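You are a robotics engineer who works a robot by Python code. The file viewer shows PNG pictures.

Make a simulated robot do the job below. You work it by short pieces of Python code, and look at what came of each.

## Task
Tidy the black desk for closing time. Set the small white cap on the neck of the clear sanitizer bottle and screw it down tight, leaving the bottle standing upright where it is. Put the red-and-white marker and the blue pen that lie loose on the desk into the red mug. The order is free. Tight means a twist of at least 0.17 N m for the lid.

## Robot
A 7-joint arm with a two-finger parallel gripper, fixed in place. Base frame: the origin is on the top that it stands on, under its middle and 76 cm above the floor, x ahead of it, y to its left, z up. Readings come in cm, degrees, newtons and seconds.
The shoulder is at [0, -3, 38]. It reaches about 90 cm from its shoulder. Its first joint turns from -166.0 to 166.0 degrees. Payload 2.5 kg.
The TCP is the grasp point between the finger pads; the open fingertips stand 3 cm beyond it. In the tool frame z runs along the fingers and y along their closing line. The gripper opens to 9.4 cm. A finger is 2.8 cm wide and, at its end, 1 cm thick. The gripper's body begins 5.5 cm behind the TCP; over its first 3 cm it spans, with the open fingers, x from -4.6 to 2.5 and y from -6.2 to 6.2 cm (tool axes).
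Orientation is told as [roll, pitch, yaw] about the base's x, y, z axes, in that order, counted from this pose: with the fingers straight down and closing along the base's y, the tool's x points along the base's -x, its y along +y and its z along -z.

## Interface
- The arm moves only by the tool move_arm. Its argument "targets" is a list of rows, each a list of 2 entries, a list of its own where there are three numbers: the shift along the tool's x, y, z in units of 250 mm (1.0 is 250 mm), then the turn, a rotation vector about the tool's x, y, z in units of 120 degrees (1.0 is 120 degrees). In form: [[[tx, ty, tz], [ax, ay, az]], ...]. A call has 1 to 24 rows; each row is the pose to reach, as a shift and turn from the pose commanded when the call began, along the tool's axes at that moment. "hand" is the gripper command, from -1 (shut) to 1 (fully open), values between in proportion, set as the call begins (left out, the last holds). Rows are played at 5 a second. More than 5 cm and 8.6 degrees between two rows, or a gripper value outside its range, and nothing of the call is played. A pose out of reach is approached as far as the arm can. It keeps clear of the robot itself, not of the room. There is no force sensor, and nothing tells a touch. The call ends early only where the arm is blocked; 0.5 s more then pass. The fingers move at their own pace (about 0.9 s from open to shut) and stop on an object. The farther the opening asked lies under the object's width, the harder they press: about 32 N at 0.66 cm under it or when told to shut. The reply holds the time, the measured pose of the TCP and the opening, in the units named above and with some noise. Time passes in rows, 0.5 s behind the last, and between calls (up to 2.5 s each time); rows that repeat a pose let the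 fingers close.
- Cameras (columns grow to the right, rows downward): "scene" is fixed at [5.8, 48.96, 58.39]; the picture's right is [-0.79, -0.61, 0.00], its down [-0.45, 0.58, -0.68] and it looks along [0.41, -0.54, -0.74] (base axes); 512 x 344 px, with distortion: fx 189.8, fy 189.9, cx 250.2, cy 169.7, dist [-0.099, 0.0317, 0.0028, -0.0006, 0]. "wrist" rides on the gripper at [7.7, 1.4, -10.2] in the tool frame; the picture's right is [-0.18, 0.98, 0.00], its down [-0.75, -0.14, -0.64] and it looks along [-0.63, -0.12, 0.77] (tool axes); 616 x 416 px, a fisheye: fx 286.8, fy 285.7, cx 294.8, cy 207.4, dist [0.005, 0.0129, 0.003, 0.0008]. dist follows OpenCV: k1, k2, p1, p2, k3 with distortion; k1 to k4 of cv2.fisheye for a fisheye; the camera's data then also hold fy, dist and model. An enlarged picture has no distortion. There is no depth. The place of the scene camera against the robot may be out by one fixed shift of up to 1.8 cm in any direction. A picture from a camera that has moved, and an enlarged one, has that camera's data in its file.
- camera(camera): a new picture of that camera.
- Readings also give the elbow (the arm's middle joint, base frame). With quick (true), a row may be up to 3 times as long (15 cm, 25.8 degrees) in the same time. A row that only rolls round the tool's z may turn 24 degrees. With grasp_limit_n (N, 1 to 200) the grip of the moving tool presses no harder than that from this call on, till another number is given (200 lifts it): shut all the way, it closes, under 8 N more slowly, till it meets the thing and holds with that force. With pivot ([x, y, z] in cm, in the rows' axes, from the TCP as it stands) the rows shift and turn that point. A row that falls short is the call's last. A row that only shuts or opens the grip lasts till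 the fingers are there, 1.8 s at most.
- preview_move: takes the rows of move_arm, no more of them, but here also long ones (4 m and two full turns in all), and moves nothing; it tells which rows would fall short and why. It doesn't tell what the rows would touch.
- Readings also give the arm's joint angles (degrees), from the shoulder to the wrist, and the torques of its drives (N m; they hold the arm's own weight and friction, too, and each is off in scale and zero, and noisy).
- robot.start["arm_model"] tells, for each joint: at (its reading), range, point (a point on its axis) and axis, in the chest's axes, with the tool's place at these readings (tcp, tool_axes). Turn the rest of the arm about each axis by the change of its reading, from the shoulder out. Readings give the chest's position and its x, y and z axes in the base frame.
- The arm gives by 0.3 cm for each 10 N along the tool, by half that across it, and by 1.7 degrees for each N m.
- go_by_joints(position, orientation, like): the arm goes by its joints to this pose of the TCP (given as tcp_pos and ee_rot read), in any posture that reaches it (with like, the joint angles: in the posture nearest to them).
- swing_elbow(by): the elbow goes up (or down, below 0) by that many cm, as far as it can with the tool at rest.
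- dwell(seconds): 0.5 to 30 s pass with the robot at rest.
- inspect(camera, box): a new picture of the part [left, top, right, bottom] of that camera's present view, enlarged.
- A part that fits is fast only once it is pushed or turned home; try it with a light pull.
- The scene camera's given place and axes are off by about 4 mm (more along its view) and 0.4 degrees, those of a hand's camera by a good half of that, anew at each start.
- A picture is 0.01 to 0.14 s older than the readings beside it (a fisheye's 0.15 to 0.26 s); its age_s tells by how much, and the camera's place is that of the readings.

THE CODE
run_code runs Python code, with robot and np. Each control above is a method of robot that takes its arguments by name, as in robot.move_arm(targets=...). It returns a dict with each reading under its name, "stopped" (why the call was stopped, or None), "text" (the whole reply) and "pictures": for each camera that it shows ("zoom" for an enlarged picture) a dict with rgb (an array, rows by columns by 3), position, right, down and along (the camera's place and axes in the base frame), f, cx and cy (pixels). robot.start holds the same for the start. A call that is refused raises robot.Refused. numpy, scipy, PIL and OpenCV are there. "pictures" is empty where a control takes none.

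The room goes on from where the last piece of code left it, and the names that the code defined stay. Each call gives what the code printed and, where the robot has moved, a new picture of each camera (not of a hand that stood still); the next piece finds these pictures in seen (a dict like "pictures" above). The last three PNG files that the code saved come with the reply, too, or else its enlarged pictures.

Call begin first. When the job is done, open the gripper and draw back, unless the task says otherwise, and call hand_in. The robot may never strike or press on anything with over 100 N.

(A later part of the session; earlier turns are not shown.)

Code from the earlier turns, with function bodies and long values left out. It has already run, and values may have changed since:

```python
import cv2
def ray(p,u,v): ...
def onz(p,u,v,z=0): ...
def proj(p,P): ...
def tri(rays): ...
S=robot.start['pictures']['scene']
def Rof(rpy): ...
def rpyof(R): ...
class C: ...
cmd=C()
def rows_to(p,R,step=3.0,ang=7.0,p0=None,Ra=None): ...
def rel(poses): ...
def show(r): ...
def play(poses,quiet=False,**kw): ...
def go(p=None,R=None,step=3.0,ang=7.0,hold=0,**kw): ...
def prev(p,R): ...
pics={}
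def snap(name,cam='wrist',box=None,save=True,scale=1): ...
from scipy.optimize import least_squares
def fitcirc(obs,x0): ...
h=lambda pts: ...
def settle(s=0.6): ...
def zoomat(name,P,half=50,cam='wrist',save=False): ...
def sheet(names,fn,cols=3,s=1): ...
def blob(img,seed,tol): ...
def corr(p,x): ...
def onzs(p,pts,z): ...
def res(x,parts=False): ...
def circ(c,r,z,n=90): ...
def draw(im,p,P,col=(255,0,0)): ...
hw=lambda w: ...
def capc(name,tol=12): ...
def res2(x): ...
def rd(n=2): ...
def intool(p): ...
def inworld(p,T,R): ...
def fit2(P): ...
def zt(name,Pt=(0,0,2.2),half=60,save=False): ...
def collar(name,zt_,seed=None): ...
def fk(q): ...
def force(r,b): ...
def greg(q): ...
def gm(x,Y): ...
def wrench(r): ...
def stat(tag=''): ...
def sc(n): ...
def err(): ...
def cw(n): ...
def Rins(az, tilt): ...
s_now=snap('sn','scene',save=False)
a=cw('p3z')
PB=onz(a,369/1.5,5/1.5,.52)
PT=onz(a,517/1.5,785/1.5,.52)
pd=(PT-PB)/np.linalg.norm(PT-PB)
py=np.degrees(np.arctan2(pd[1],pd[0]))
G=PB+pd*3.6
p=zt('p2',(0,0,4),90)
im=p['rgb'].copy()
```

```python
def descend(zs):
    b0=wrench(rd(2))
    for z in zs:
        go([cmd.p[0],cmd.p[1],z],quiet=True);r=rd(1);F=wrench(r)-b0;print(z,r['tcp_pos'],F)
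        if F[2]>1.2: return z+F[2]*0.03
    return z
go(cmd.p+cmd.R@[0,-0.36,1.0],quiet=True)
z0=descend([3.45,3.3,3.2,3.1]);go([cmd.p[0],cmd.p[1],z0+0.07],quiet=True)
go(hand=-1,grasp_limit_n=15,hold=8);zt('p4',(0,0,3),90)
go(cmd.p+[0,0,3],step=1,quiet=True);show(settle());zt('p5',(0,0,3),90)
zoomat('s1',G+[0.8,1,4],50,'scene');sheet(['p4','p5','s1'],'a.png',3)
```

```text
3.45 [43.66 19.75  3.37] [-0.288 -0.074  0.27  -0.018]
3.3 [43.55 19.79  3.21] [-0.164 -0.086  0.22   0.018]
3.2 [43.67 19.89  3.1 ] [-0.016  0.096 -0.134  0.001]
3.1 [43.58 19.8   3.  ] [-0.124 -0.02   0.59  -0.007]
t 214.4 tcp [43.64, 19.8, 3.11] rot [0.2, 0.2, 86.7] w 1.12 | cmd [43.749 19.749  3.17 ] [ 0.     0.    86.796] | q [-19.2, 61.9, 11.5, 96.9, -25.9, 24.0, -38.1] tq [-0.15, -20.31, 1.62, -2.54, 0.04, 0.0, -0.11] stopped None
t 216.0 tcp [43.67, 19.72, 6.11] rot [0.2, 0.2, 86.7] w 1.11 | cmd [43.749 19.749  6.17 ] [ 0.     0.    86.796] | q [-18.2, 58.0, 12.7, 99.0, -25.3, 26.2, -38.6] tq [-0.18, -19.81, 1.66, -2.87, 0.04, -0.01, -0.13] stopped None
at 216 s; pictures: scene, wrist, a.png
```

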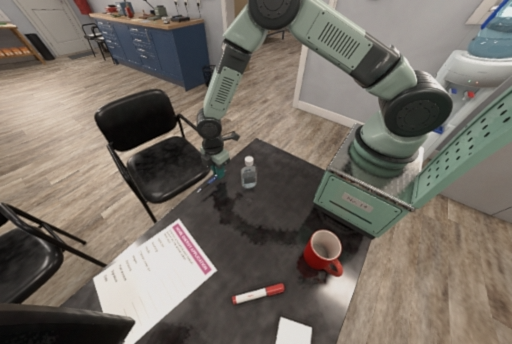

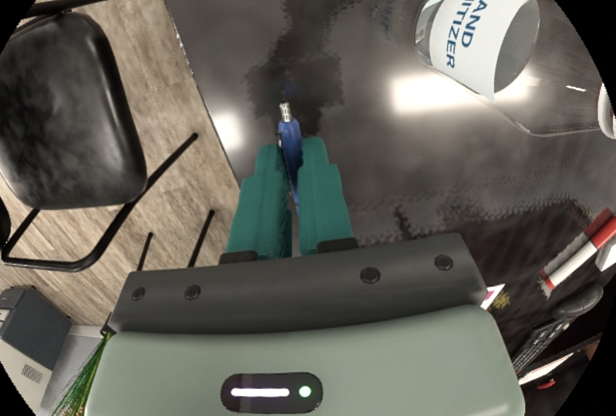

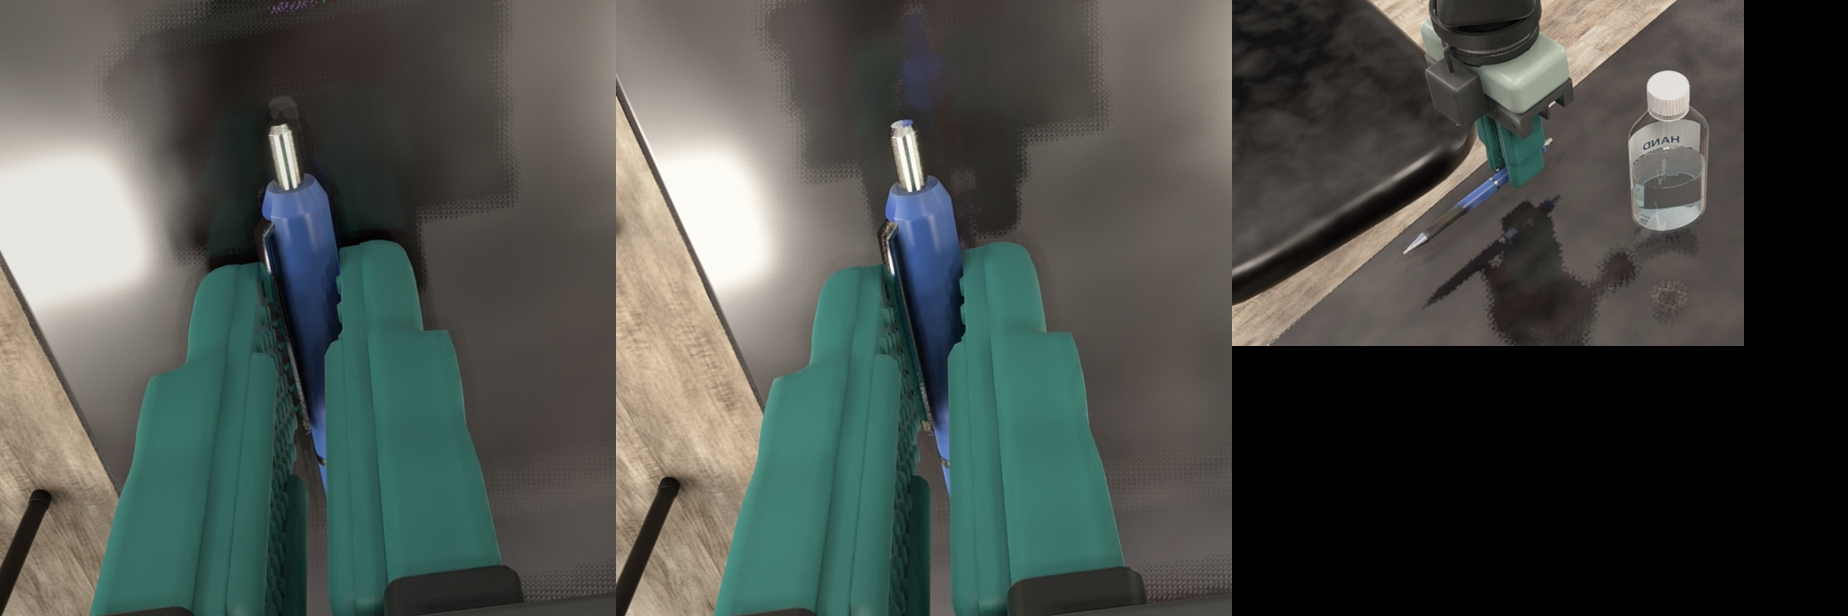

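```python
go([cmd.p[0],cmd.p[1]+2,22],quiet=True)
MUG=np.array([0,23.7,9.])
go([18,27,24],quiet=True);settle();zoomat('u0',MUG,70)
go([10,27,25],Rins(200,30),quiet=True);show(settle());zoomat('u1',MUG,80);snap('u1f',save=False)
zoomat('us',MUG+[0.8,-1.5,-2],45,'scene')
sheet(['u0','u1','us'],'a.png',3)
```

```text
t 223.7 tcp [10.08, 27.02, 25.06] rot [0.2, 30.2, 20.1] w 1.09 | cmd [10. 27. 25.] [-0. 30. 20.] | q [-43.8, 27.8, 18.9, 123.8, 14.0, 53.4, 31.6] tq [-0.15, -13.24, 1.47, -2.85, 0.29, 0.52, -0.14] stopped None
at 224 s; pictures: scene, wrist, a.png
```

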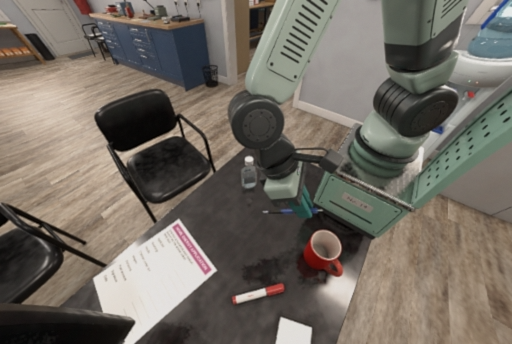

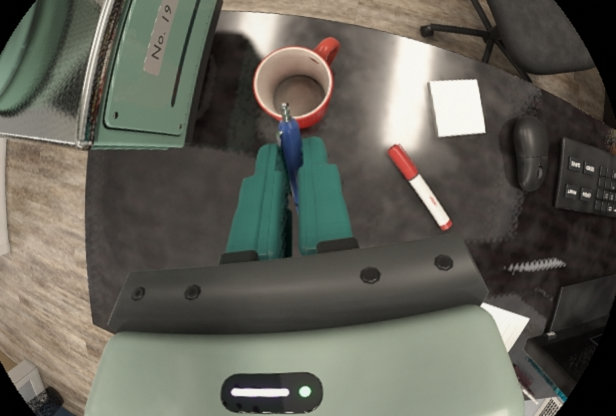

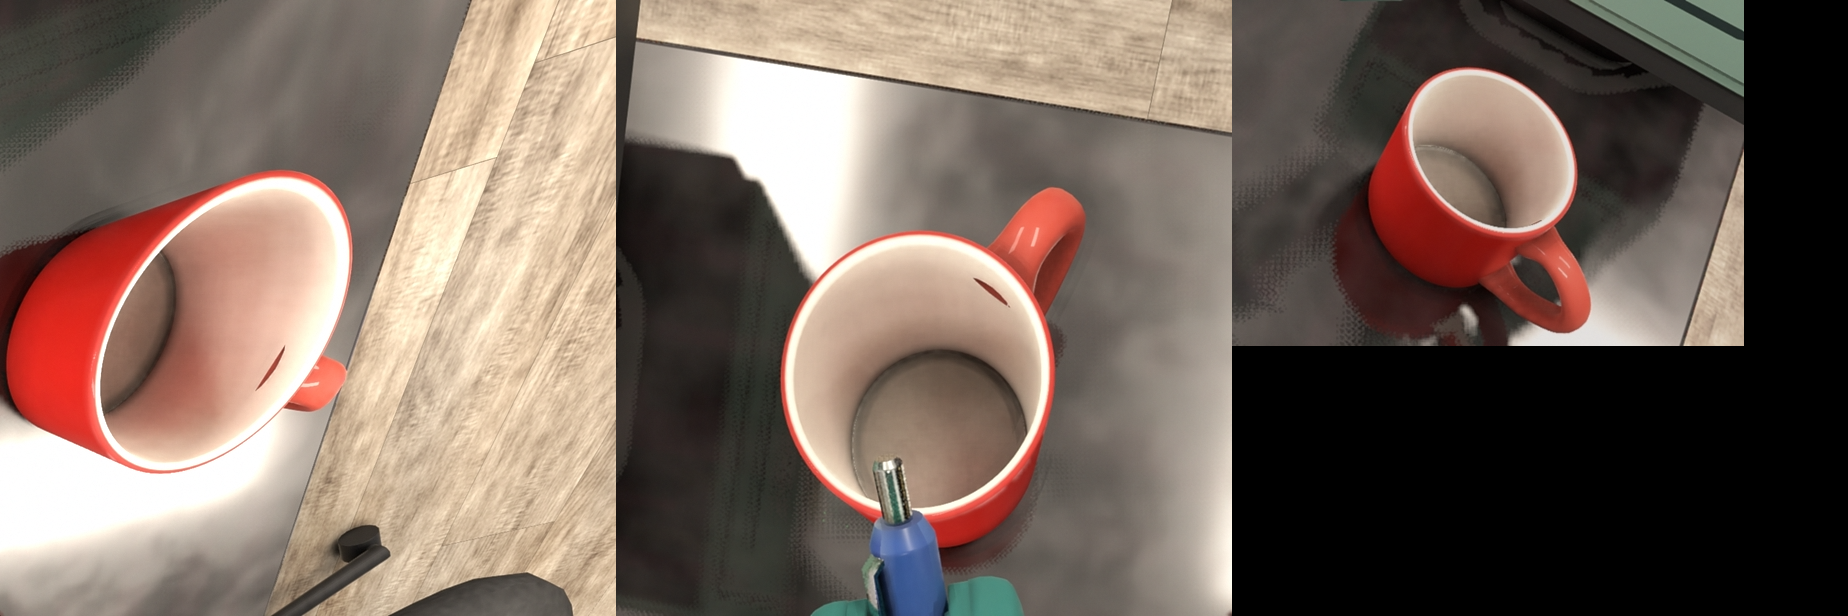

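```python
a,b_=cw('u0'),cw('u1')
print(fitcirc([(a,[(97,392),(110,315),(160,240),(225,188),(285,174),(335,200),(349,260),(330,335),(285,405),(225,455),(160,470),(110,445)]),(b_,[(u-616,v) for u,v in[(786,375),(800,305),(850,254),(920,234),(990,253),(1038,305),(1051,375),(1035,445),(990,497),(930,515),(850,498),(800,440)]])],[0,24,9,4]))
print(fitcirc([(a,[(160,250),(174,300),(160,360),(125,402)]),(b_,[(u-616,v) for u,v in[(851,435),(875,378),(940,350),(1000,373),(1026,425),(860,480)]])],[0,24,1,3.5]))
prev([3,25,25],Rins(200,85))
```

```text
(array([ 0.708, 23.582,  9.236,  3.944]), np.float64(0.06394154580247795))
(array([ 0.871, 23.654,  0.723,  3.4  ]), np.float64(0.049358807241584354))
every row is in reach
at 224 s; pictures: scene, wrist
```

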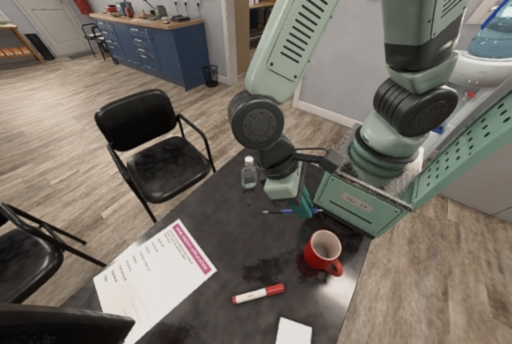

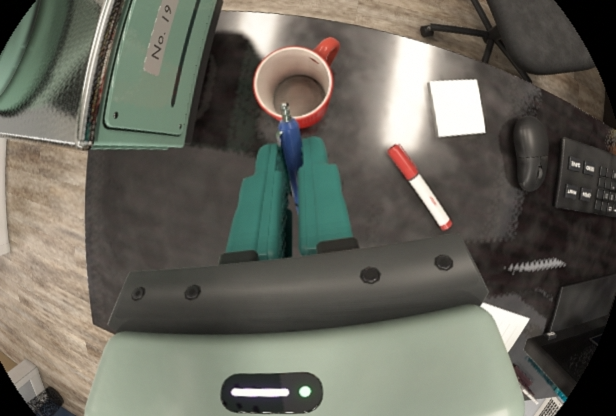

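```python
MUG=np.array([0.75,23.6,9.25])
Ri=Rins(200,70);u=np.array([np.cos(np.radians(200)),np.sin(np.radians(200)),0])
tipT=np.array([-10.6,0,2.6])
def tcp_for(tip,R,tT): return np.array(tip)-R@tT
tipxy=MUG*[1,1,0]-1.3*u
go(tcp_for(tipxy+[0,0,13],Ri,tipT),Ri,step=2.5,ang=6,quiet=True);show(settle());print(cmd.last['elbow'])
p=zoomat('us',MUG+[0.8,-1.5,4],55,'scene');zoomat('u2',MUG+[0,0,5],100);sheet(['us','u2'],'a.png',2,1.4)
```

```text
t 226.0 tcp [0.88, 23.77, 23.79] rot [1.1, 70.0, 20.9] w 1.08 | cmd [ 0.861 23.64  23.85 ] [-0. 70. 20.] | q [-38.5, 47.5, 25.9, 124.3, 26.8, 69.7, 22.9] tq [-0.15, -15.29, 2.94, -0.39, 0.42, 1.08, -0.11] stopped None
[21.86, 16.5, 60.38]
at 226 s; pictures: scene, wrist, a.png
```

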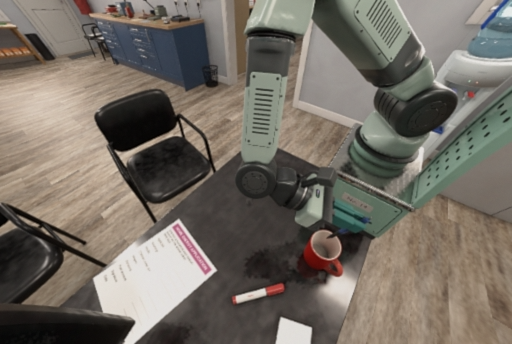

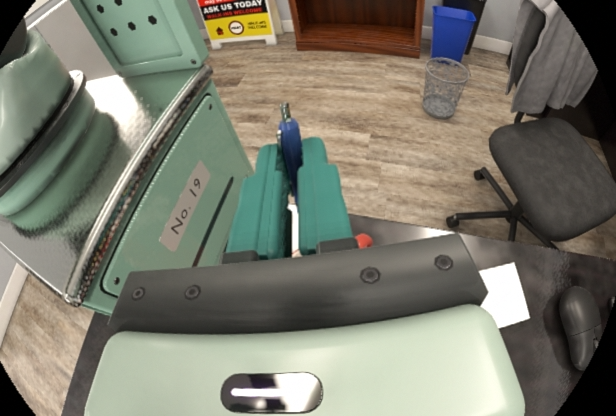

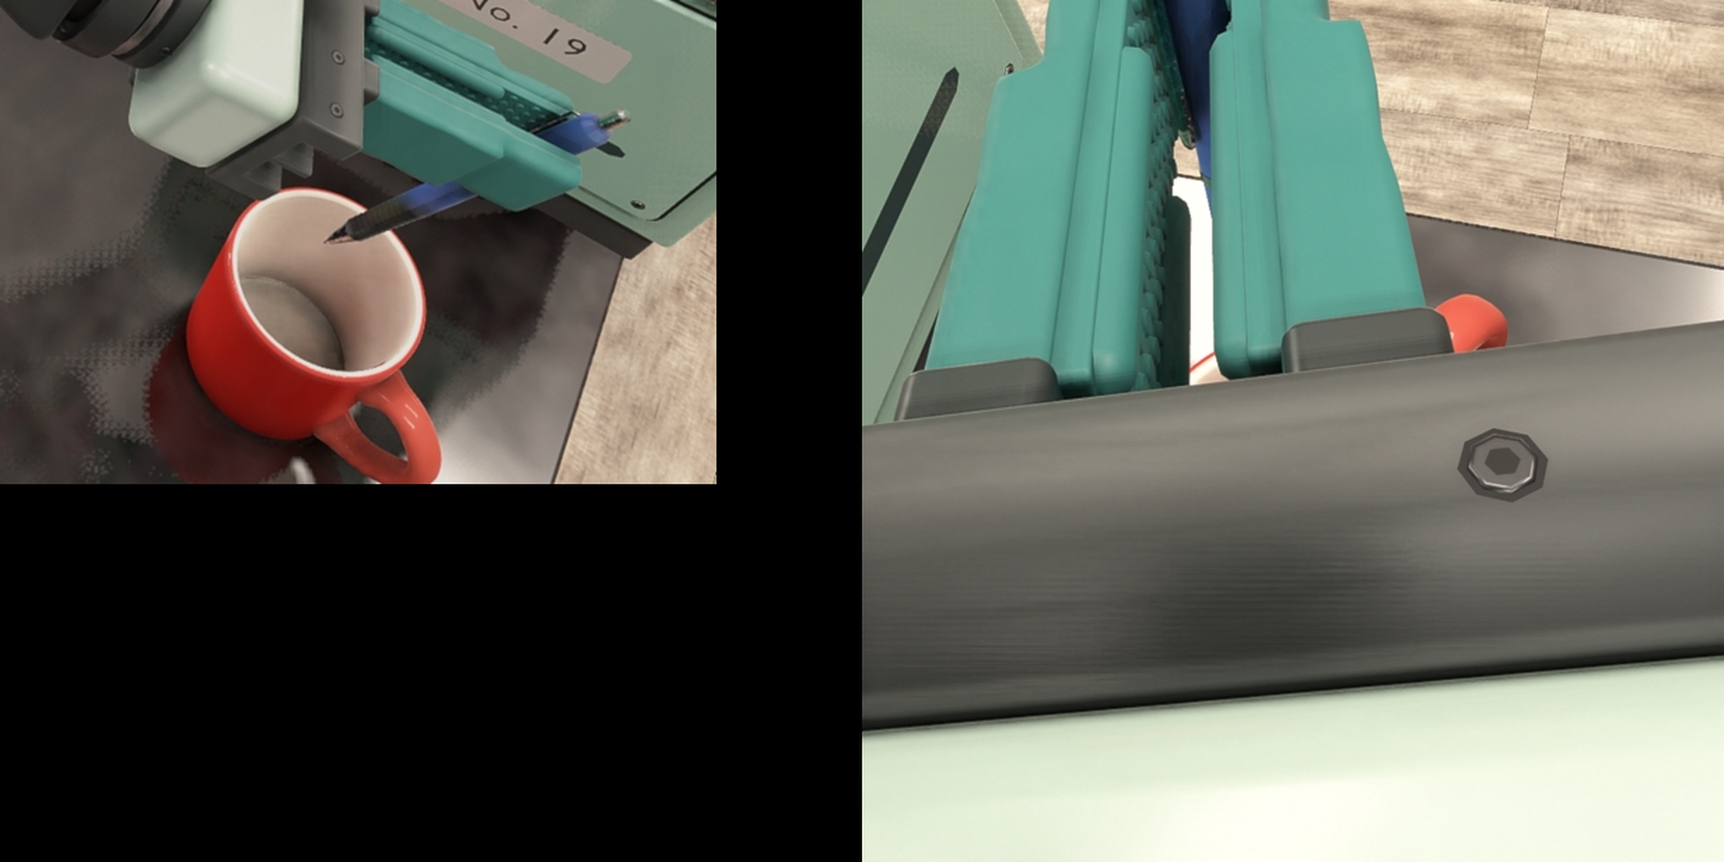

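```python
us=pics['us']
rim=np.array([(228,262),(245,213),(300,189),(365,208),(412,255),(425,305),(405,357),(350,377),(290,360),(243,312)])/1.4
sb=zoomat('sb',[34.2,12.8,13.5],20,'scene')
g=sb['rgb'].min(2);c=blob(sb['rgb'],tuple(np.array(np.unravel_index(np.argmax(cv2.GaussianBlur(g,(41,41),0)),g.shape))[::-1]),10)[0];uv=c.mean(0)
def shf(p,d):
    q=dict(p);q['position']=p['position']+d;return q
def f(d):
    P=onzs(shf(us,d),rim,9.25);return np.r_[np.linalg.norm(P[:,:2]-MUG[:2],axis=1)-4.05,2*(onzs(shf(sb,d),[uv],13.5)[0,:2]-[33.4,14.3]),d*0.03]
SD=least_squares(f,np.zeros(3)).x;print(SD,f(SD))
print('tip pred',proj(shf(us,SD),cmd.p+cmd.R@tipT)*1.4,'seen 324,243')
go(tcp_for(tipxy+[0,0,6],Ri,tipT),step=1.5,quiet=True);show(settle())
p=zoomat('us2',MUG+[0.8,-1.5,2],45,'scene');im=p['rgb'].copy();draw(im,shf(p,SD),[cmd.p+cmd.R@[x,0,2.6] for x in np.linspace(-10.6,3.6,20)],(255,255,0));sheet([im],'a.png',1,2)
```

```text
[-1.562 -3.53  -6.848] [-1.354 -0.576  0.278  0.754  0.794  0.389 -0.352 -1.245 -1.801 -1.83   0.965  2.75  -0.047 -0.106 -0.205]
tip pred [[292.623 247.56 ]] seen 324,243
t 228.0 tcp [0.67, 23.72, 16.73] rot [0.9, 70.0, 20.9] w 1.08 | cmd [ 0.861 23.64  16.85 ] [-0. 70. 20.] | q [-40.4, 58.6, 22.9, 120.5, 24.3, 63.2, 19.8] tq [-0.09, -16.43, 3.32, 0.59, 0.42, 1.11, -0.13] stopped None
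at 228 s; pictures: scene, wrist, a.png
```

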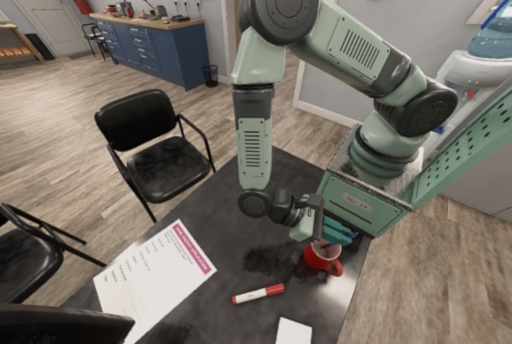

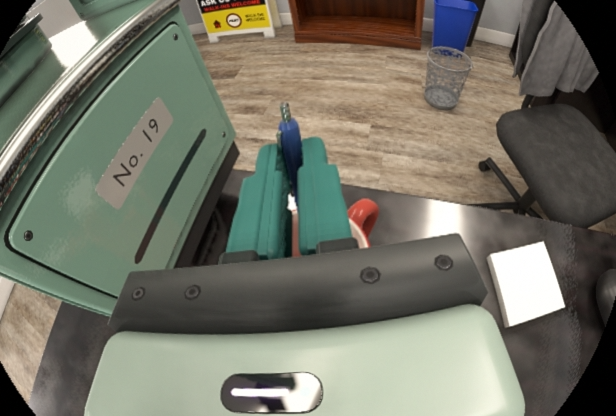

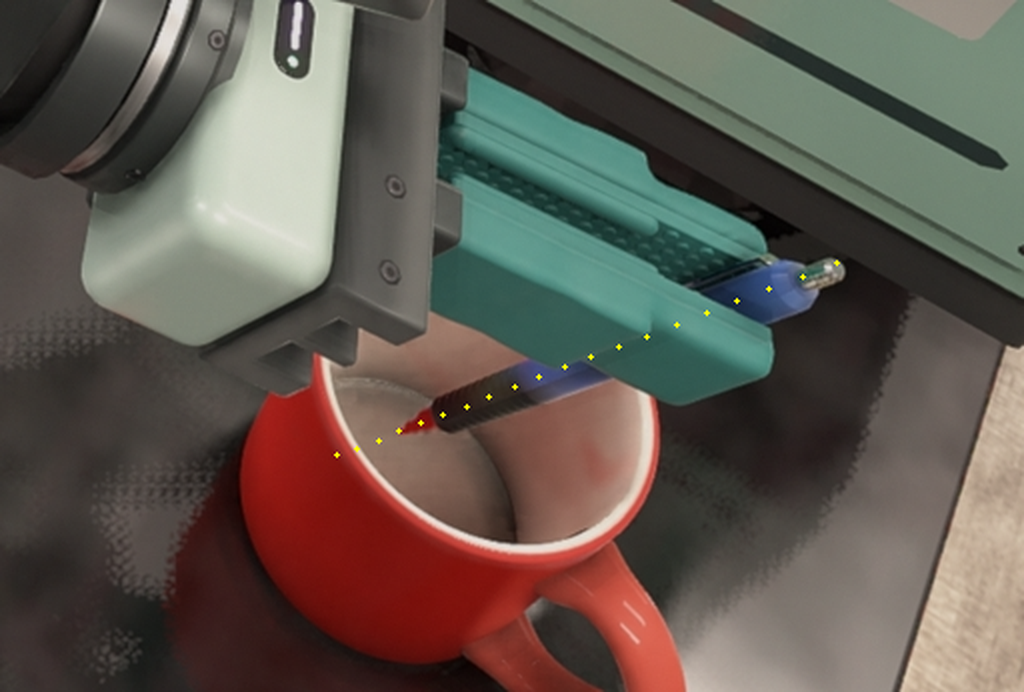

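```python
def f(d):
    P=onzs(shf(us,d),rim,9.25);return np.r_[np.linalg.norm(P[:,:2]-MUG[:2],axis=1)-4.05,2*(onz(shf(S,d),258.0,203.3,1.5)[:2]-[24.94,19.97]),2*(onz(shf(S,d),248.6,163,11.5)[:2]-[33.45,14.25]),d*0.03]
SD=least_squares(f,np.zeros(3)).x;print(SD,f(SD))
b0=wrench(rd(2))
for z in (4,2.8,2.0,1.5,1.15):
    go(tcp_for(tipxy+[0,0,z],Ri,tipT),step=1,quiet=True);F=wrench(rd(1))-b0;print(z,F)
    if np.linalg.norm(F[:3])>1.8: break
p=zoomat('us2',MUG+[0.8,-1.5,0],45,'scene');im=p['rgb'].copy();draw(im,shf(p,SD),[cmd.p+cmd.R@[x,0,2.6] for x in np.linspace(-10.6,3.6,20)],(255,255,0));draw(im,shf(p,SD),circ(MUG,4,9.25,40),(0,255,255));sheet([im],'a.png',1,2)
```

```text
[-0.612  1.15  -0.627] [-0.087 -0.155 -0.14  -0.041  0.058 -0.049 -0.122 -0.156 -0.072 -0.06   0.016  0.059  0.045  0.027 -0.018  0.034 -0.019]
4 [ 0.254 -0.043  0.658 -0.028]
2.8 [-0.365  0.013 -0.441 -0.037]
2.0 [-0.429 -0.025 -0.595 -0.043]
1.5 [-0.311 -0.034 -0.17  -0.038]
1.15 [-0.384 -0.129 -0.403 -0.037]
at 235 s; pictures: scene, wrist, a.png
```

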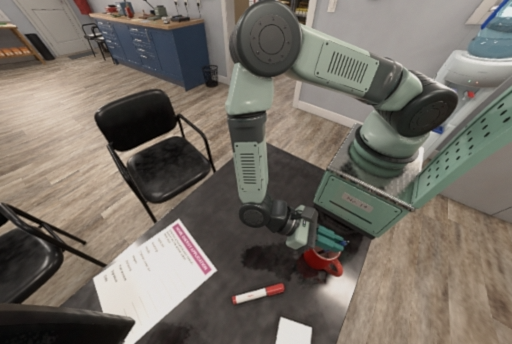

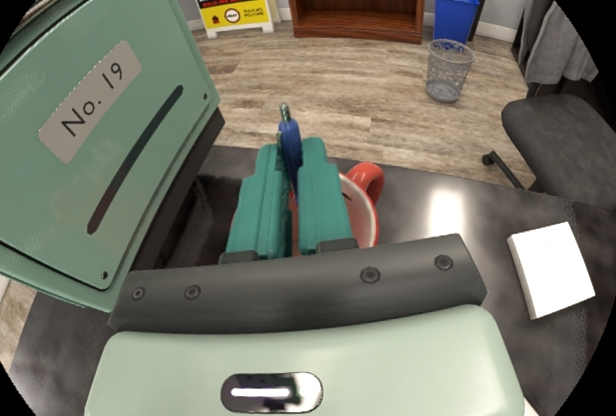

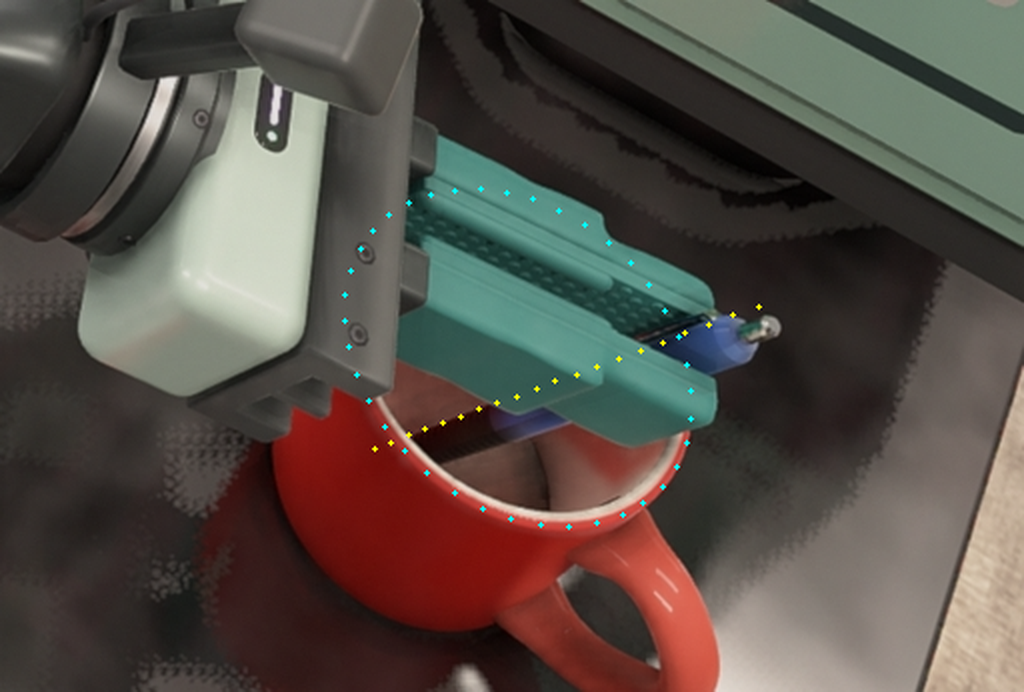

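```python
go(hand=hw(2.8),hold=5,quiet=True);settle(1);zoomat('v0',MUG+[0.8,-1.5,0],45,'scene')
go(cmd.p+cmd.R@[0,0,-5]+[0,0,2],step=1.2,quiet=True);go(cmd.p+[0,0,6],step=2,quiet=True);settle()
zoomat('v1',MUG+[0.8,-1.5,0],45,'scene')
go([10,28,25],Rins(200,30),step=2.5,ang=6,quiet=True);show(settle());zoomat('v2',MUG,80)
sheet(['v0','v1','v2'],'a.png',3)
```

```text
t 243.0 tcp [10.03, 27.94, 25.0] rot [0.4, 30.1, 20.2] w 2.78 | cmd [10. 28. 25.] [-0. 30. 20.] | q [-45.7, 28.2, 17.4, 122.4, 14.9, 53.9, 31.3] tq [0.01, -13.29, 1.4, -3.03, 0.32, 0.53, -0.12] stopped None
at 243 s; pictures: scene, wrist, a.png
```

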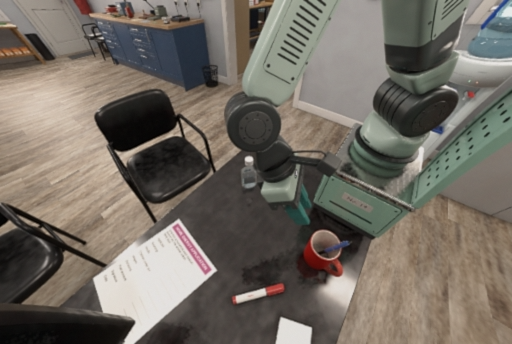

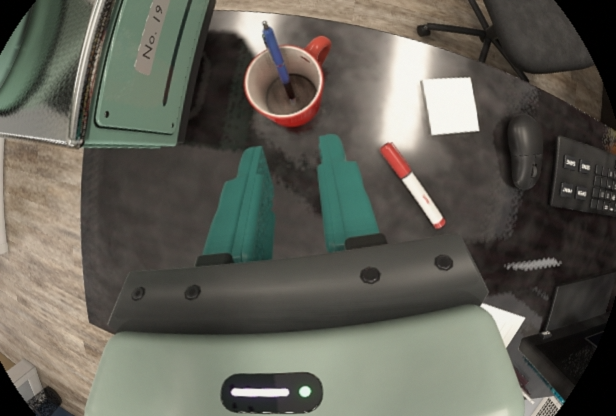

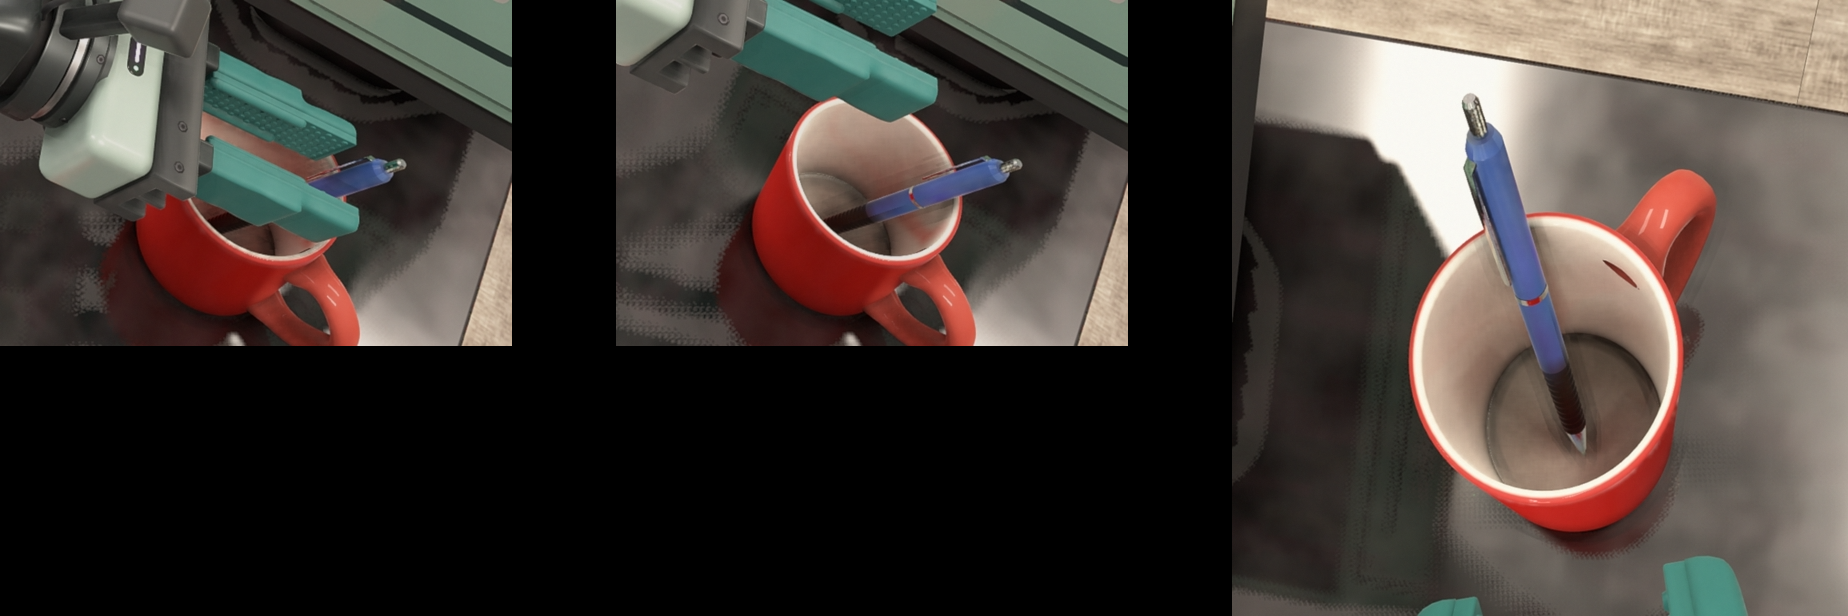

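```python
go([8,40,19],[0,0,51],step=2.5,ang=6,quiet=True,hand=hw(4.4));show(settle());zoomat('k0',[8.6,42.3,.9],85,save=True)
```

```text
t 245.6 tcp [7.9, 40.05, 18.87] rot [0.3, 0.1, 50.8] w 4.39 | cmd [ 8. 40. 19.] [ 0.  0. 51.] | q [-71.1, 35.8, 10.4, 114.6, -11.3, 30.5, 38.6] tq [0.11, -16.39, 0.95, -3.25, 0.08, 0.01, -0.1] stopped None
at 246 s; pictures: scene, wrist, k0.png
```

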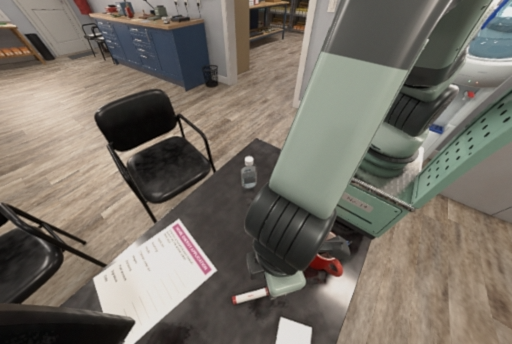

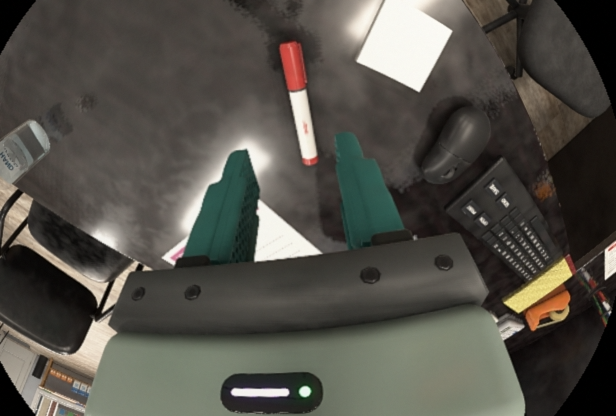

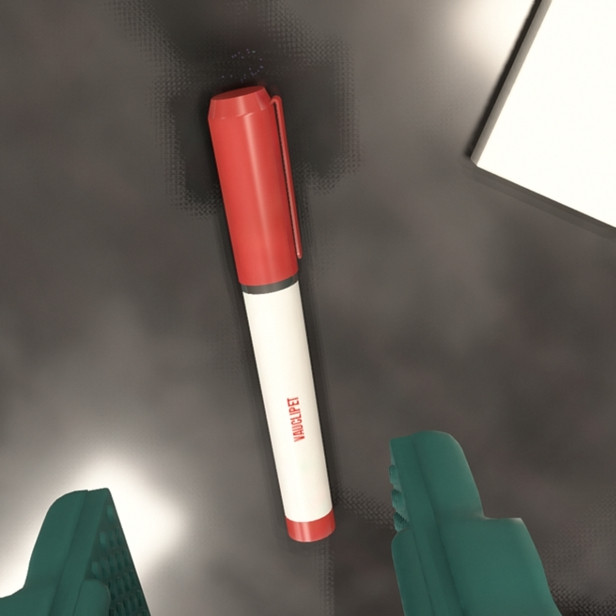

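```python
a=cw('k0');KA=onz(a,237,92,.95);KB=onz(a,311,530,.85);print(KA,KB,np.linalg.norm(KB-KA),np.linalg.norm(onz(a,221,185,.95)-onz(a,286,178,.95)),np.linalg.norm(onz(a,268,420,.85)-onz(a,319,413,.85)))
kd=(KB-KA)/np.linalg.norm(KB-KA);ky=np.degrees(np.arctan2(kd[1],kd[0]));G=KA+kd*2.8;print(ky,G)
go([G[0],G[1],10],[0,0,ky],step=2,quiet=True);settle();zoomat('s0',G+[0,0,8],70,'scene')
go([G[0],G[1],5.6],step=1.5,quiet=True);show(settle())
p=zt('k1',(0,0,4.5),90);im=p['rgb'].copy();draw(im,intool(p),[[x,0,5.5-.95] for x in np.linspace(-8,2.8,37)],(0,0,255));
zoomat('s1',G+[0,0,6],70,'scene');sheet([im,'s0','s1'],'a.png',3)
```

```text
[ 4.656 36.451  0.95 ] [13.337 47.031  0.85 ] 13.685311940640496 1.8369593091182765 1.7060035294179718
50.630695948730185 [ 6.432 38.616  0.93 ]
t 249.1 tcp [6.44, 38.56, 5.56] rot [0.3, 0.1, 50.8] w 4.39 | cmd [ 6.432 38.616  5.6  ] [ 0.     0.    50.631] | q [-77.6, 53.1, 4.1, 114.6, -13.9, 12.5, 42.8] tq [-0.24, -18.32, 0.52, -1.54, 0.07, -0.03, -0.11] stopped None
at 249 s; pictures: scene, wrist, a.png
```

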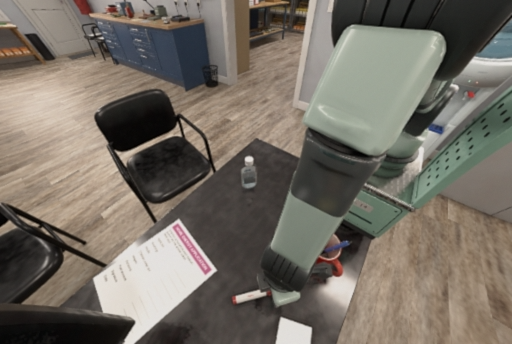

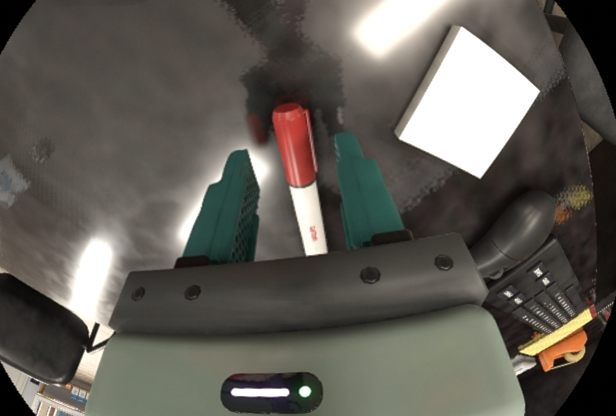

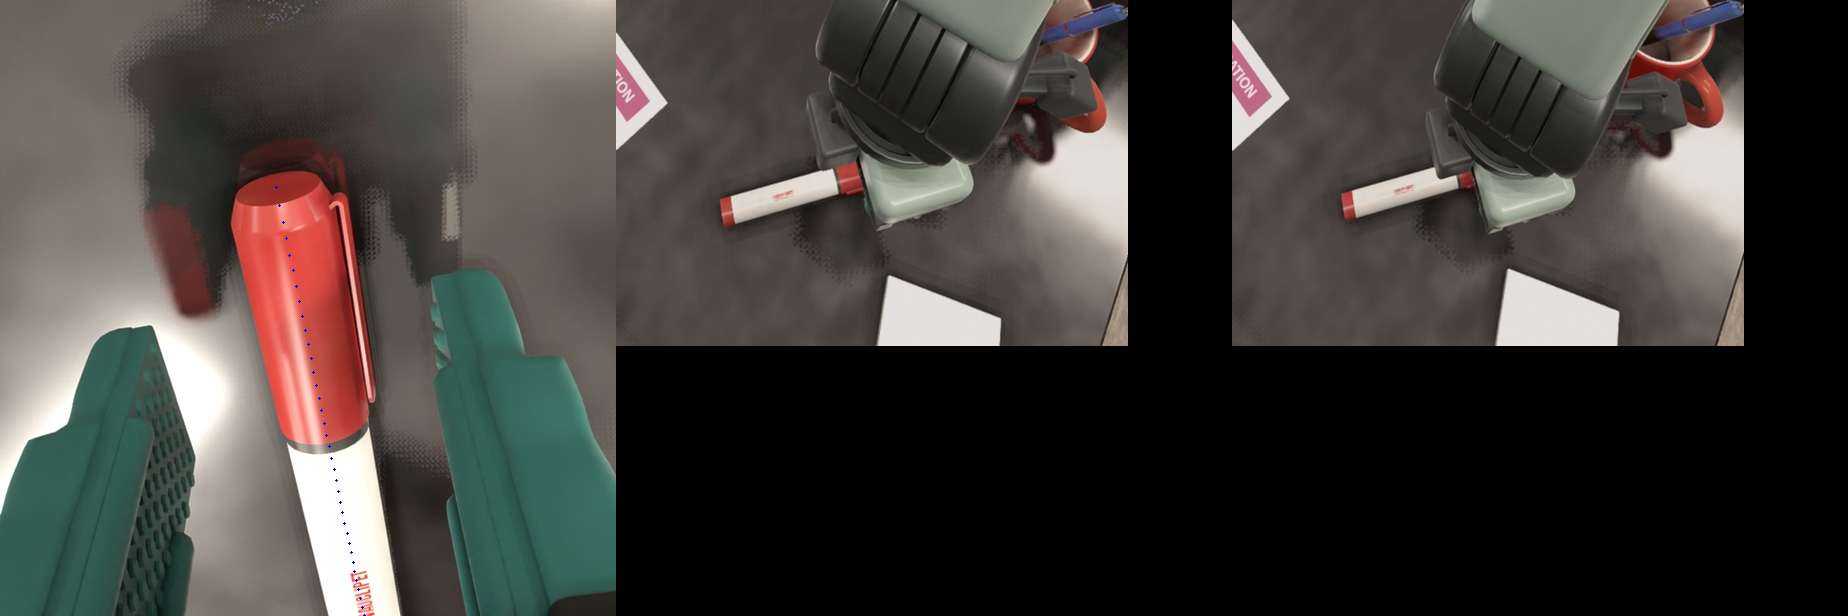

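```python
go(cmd.p+cmd.R@[0,0.1,2.3],step=1,quiet=True);show(settle())
go(hand=-1,grasp_limit_n=15,hold=8);zt('k2',(0,0,3),90)
go(cmd.p+[0,0,4],step=1,quiet=True);show(settle());zt('k3',(0,0,3),90)
zoomat('s1',G+[0,0,6],70,'scene');sheet(['k2','k3','s1'],'a.png',3)
```

```text
t 250.7 tcp [6.36, 38.72, 3.15] rot [0.3, 0.1, 50.8] w 4.39 | cmd [ 6.355 38.679  3.3  ] [ 0.     0.    50.631] | q [-78.3, 56.7, 3.4, 113.0, -13.9, 10.5, 43.0] tq [-0.16, -18.64, 0.36, -1.27, 0.05, -0.01, -0.11] stopped None
t 254.1 tcp [6.36, 38.72, 3.15] rot [0.3, 0.1, 50.8] w 1.92 | cmd [ 6.355 38.679  3.3  ] [ 0.     0.    50.631] | q [-78.3, 56.7, 3.4, 113.0, -13.9, 10.5, 43.0] tq [-0.16, -18.56, 0.36, -1.17, 0.06, -0.06, -0.11] stopped None
t 255.9 tcp [6.3, 38.74, 7.32] rot [0.3, 0.1, 50.8] w 1.92 | cmd [ 6.355 38.679  7.3  ] [ 0.     0.    50.631] | q [-77.4, 50.7, 4.7, 115.2, -13.3, 14.5, 42.4] tq [-0.23, -17.74, 0.46, -1.61, 0.06, -0.03, -0.11] stopped None
at 256 s; pictures: scene, wrist, a.png
```

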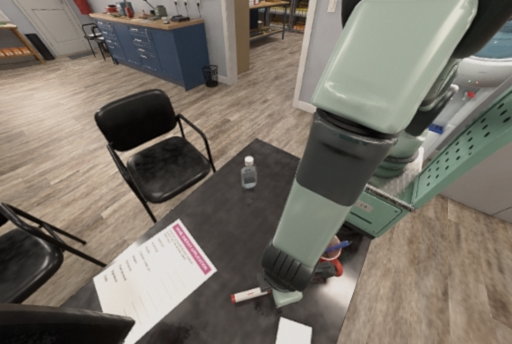

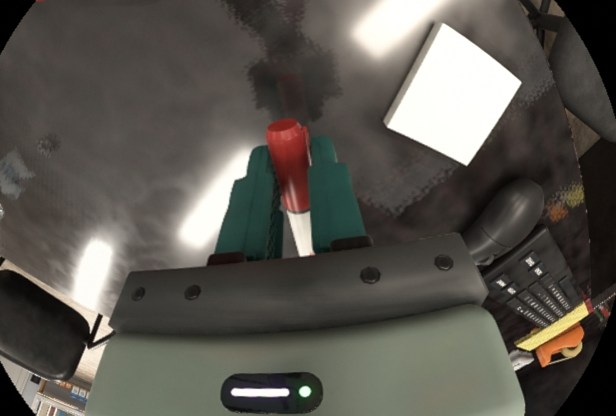

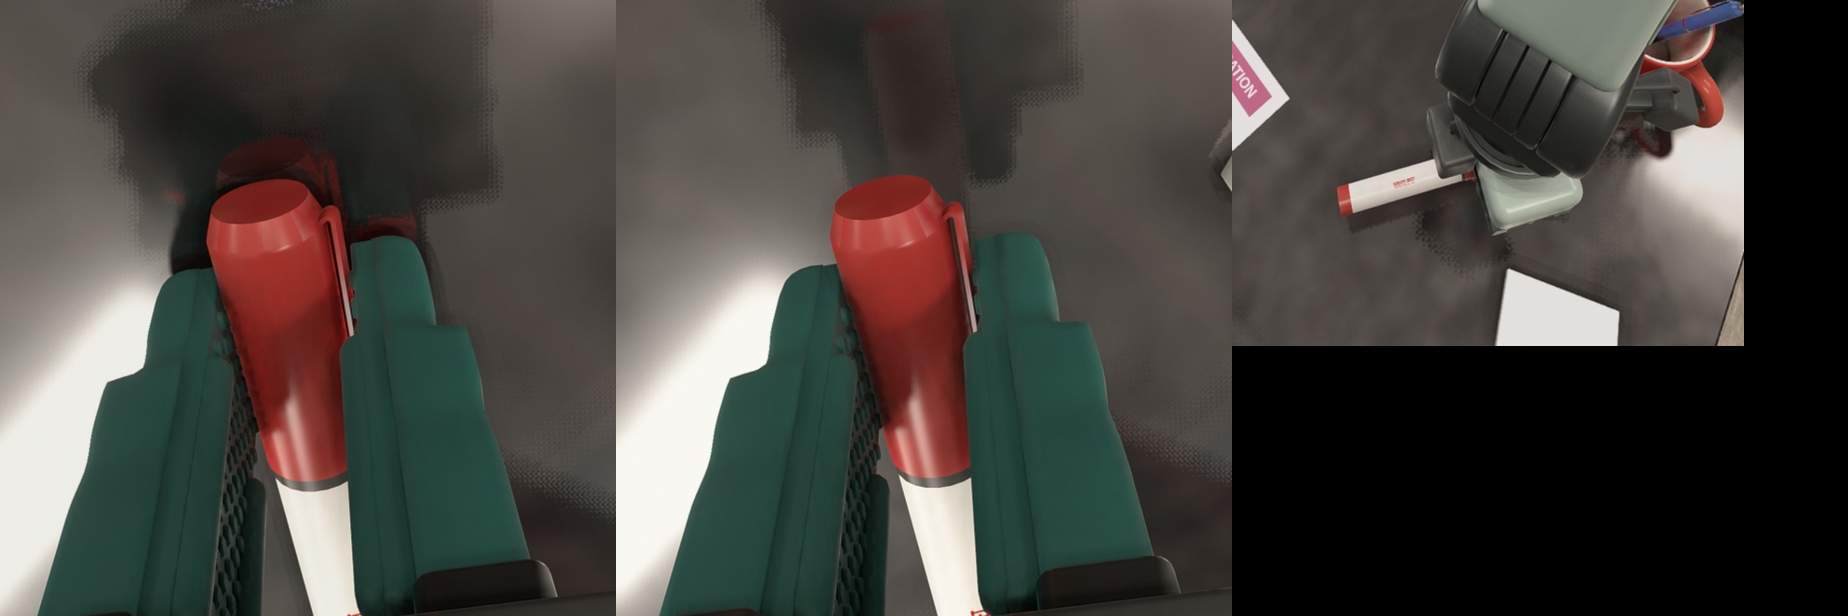

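```python
go([7.5,38,22],step=2.5,quiet=True)
go([10,28,25],Rins(200,30),step=2.5,ang=6,quiet=True);show(settle());p=zoomat('v3',MUG,80);im=p['rgb'].copy();draw(im,cw('v3'),circ(MUG,3.95,9.25,50),(0,0,255))
Rm=Rins(200,80);tailT=np.array([-10.9,0,2.3]);v=np.array([np.cos(np.radians(110)),np.sin(np.radians(110)),0])
txy=MUG*[1,1,0]-0.8*u+1.85*v
for z in (1,9.25): draw(im,cw('v3'),circ(txy+u*(z-1)*np.tan(np.radians(10)),0.85,z,20),(0,160,0))
sheet([im],'a.png',1,1.5);prev(tcp_for(txy+[0,0,15],Rm,tailT),Rm)
```

```text
t 260.1 tcp [9.97, 28.09, 25.15] rot [0.2, 29.8, 20.0] w 1.92 | cmd [10. 28. 25.] [-0. 30. 20.] | q [-47.4, 27.9, 15.7, 122.4, 15.6, 54.0, 30.9] tq [-0.01, -13.43, 1.17, -3.1, 0.31, 0.52, -0.1] stopped None
every row is in reach
at 260 s; pictures: scene, wrist, a.png
```

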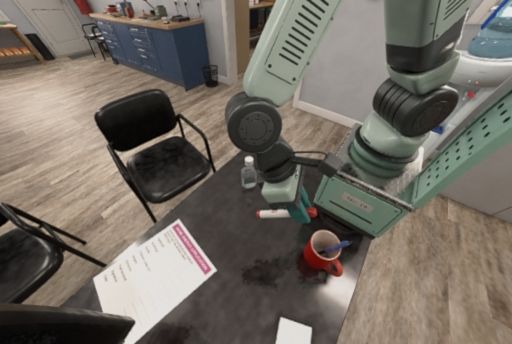

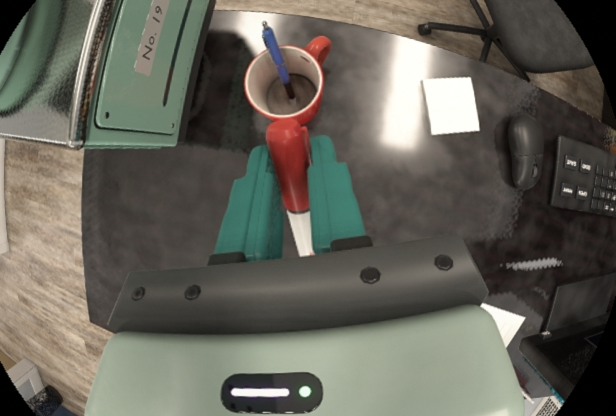

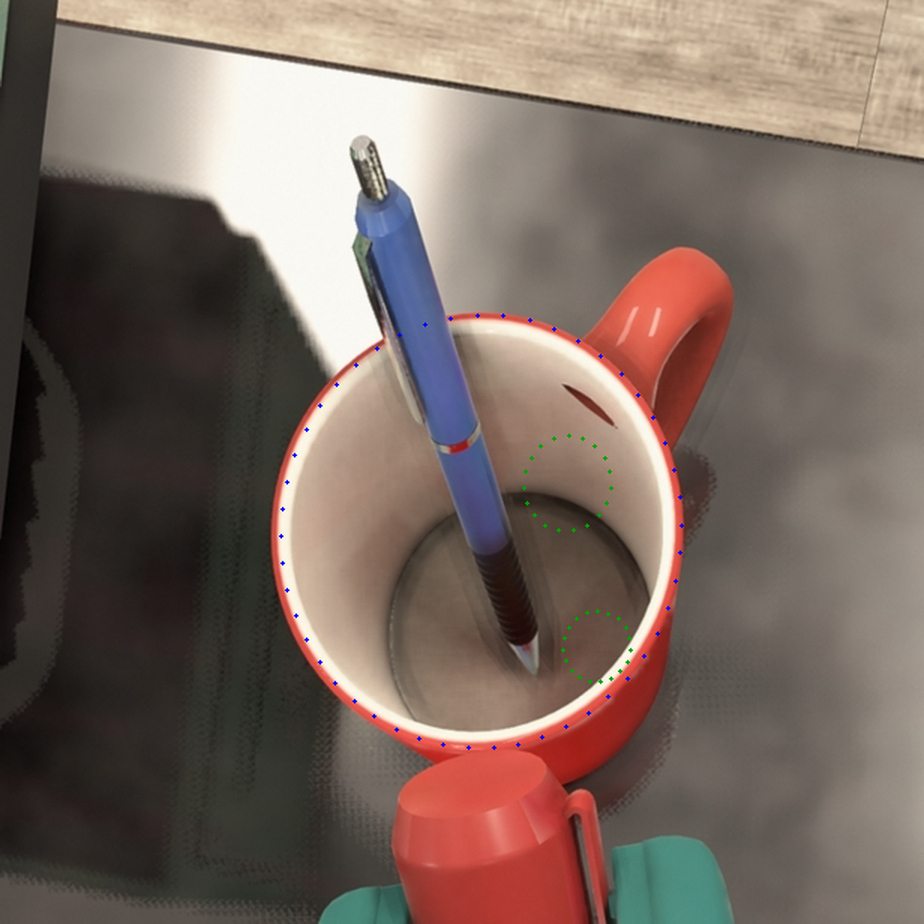

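```python
txy=MUG*[1,1,0]-0.7*u+1.75*v
go(tcp_for(txy+[0,0,15.5]-1.5*u,Rm,tailT),Rm,step=2.5,ang=6,quiet=True)
go(tcp_for(txy+[0,0,10.2],Rm,tailT),step=1.5,quiet=True);show(settle())
p=zoomat('us3',MUG+[0,0,4],50,'scene');im=p['rgb'].copy();draw(im,shf(p,SD),[cmd.p+cmd.R@[x,0,2.3] for x in np.linspace(-10.9,2.8,20)],(255,255,0));draw(im,shf(p,SD),circ(MUG,4,9.25,40),(0,255,255));sheet([im],'a.png',1,2)
```

```text
t 264.0 tcp [1.06, 25.56, 21.35] rot [0.5, 80.2, 20.4] w 1.92 | cmd [ 1.159 25.611 21.334] [-0. 80. 20.] | q [-41.8, 57.4, 22.4, 116.3, 28.9, 77.4, 20.5] tq [-0.03, -16.88, 3.21, -0.05, 0.48, 1.2, -0.11] stopped None
at 264 s; pictures: scene, wrist, a.png
```

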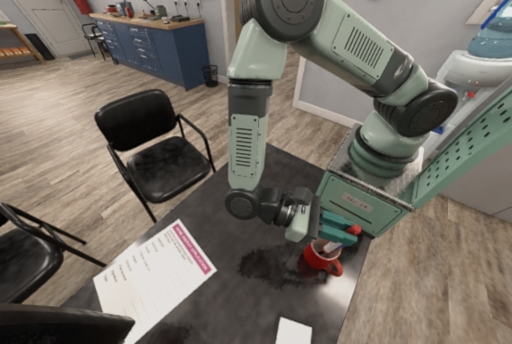

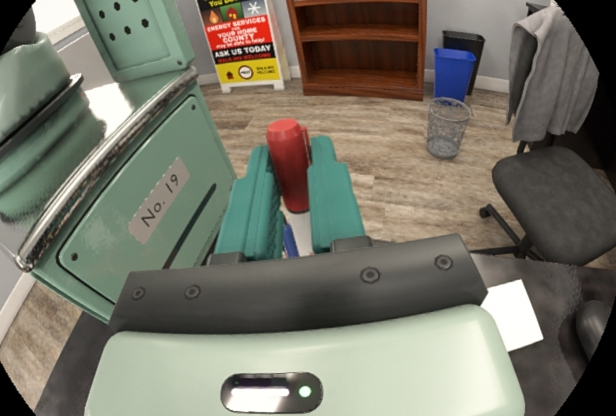

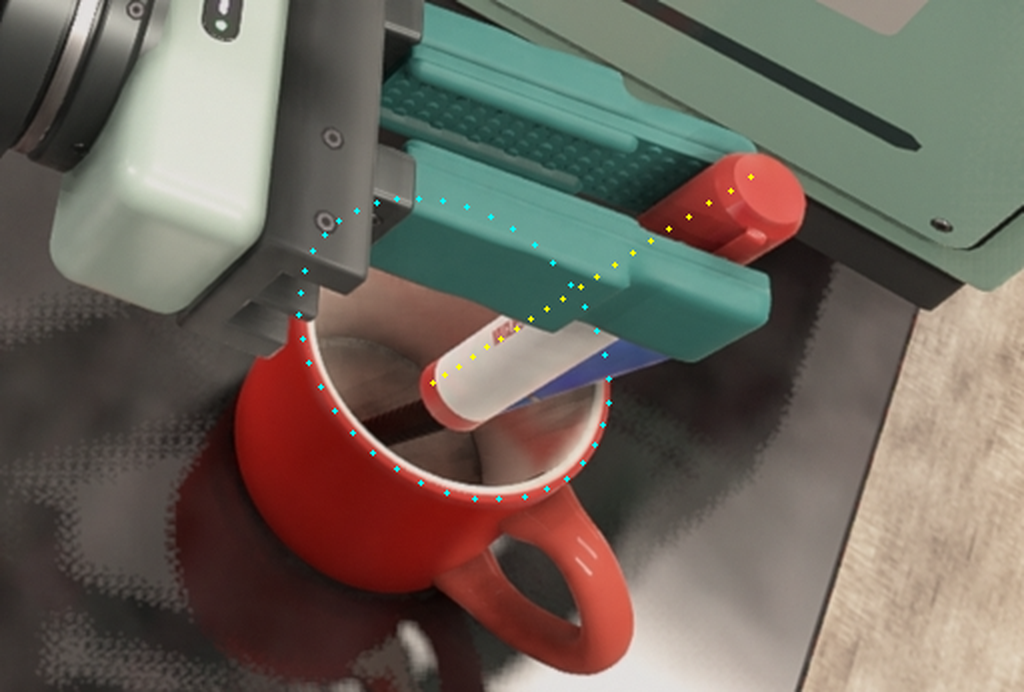

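```python
txy=MUG*[1,1,0]-0.9*u+1.65*v
b0=wrench(rd(2))
for z in (8.5,7,5.5,4,2.8,2.0,1.5,1.2):
    go(tcp_for(txy+[0,0,z],Rm,tailT),step=0.8,quiet=True);F=wrench(rd(1))-b0;print(z,F)
    if np.linalg.norm(F[:3])>2.0: break
p=zoomat('us4',MUG+[0,0,0],50,'scene');im=p['rgb'].copy();draw(im,shf(p,SD),circ(MUG,4,9.25,40),(0,255,255));sheet([im],'a.png',1,2)
```

```text
8.5 [ 0.183  0.195 -0.163 -0.001]
7 [ 0.465  0.344 -0.247  0.007]
5.5 [-0.043 -0.357 -0.545 -0.086]
4 [-0.057 -0.182 -0.675 -0.104]
2.8 [-0.185 -0.067 -0.713 -0.077]
2.0 [-0.159 -0.314 -0.608 -0.147]
1.5 [-0.083  0.104 -0.549 -0.092]
1.2 [ 0.045 -0.318 -0.44  -0.148]
at 275 s; pictures: scene, wrist, a.png
```

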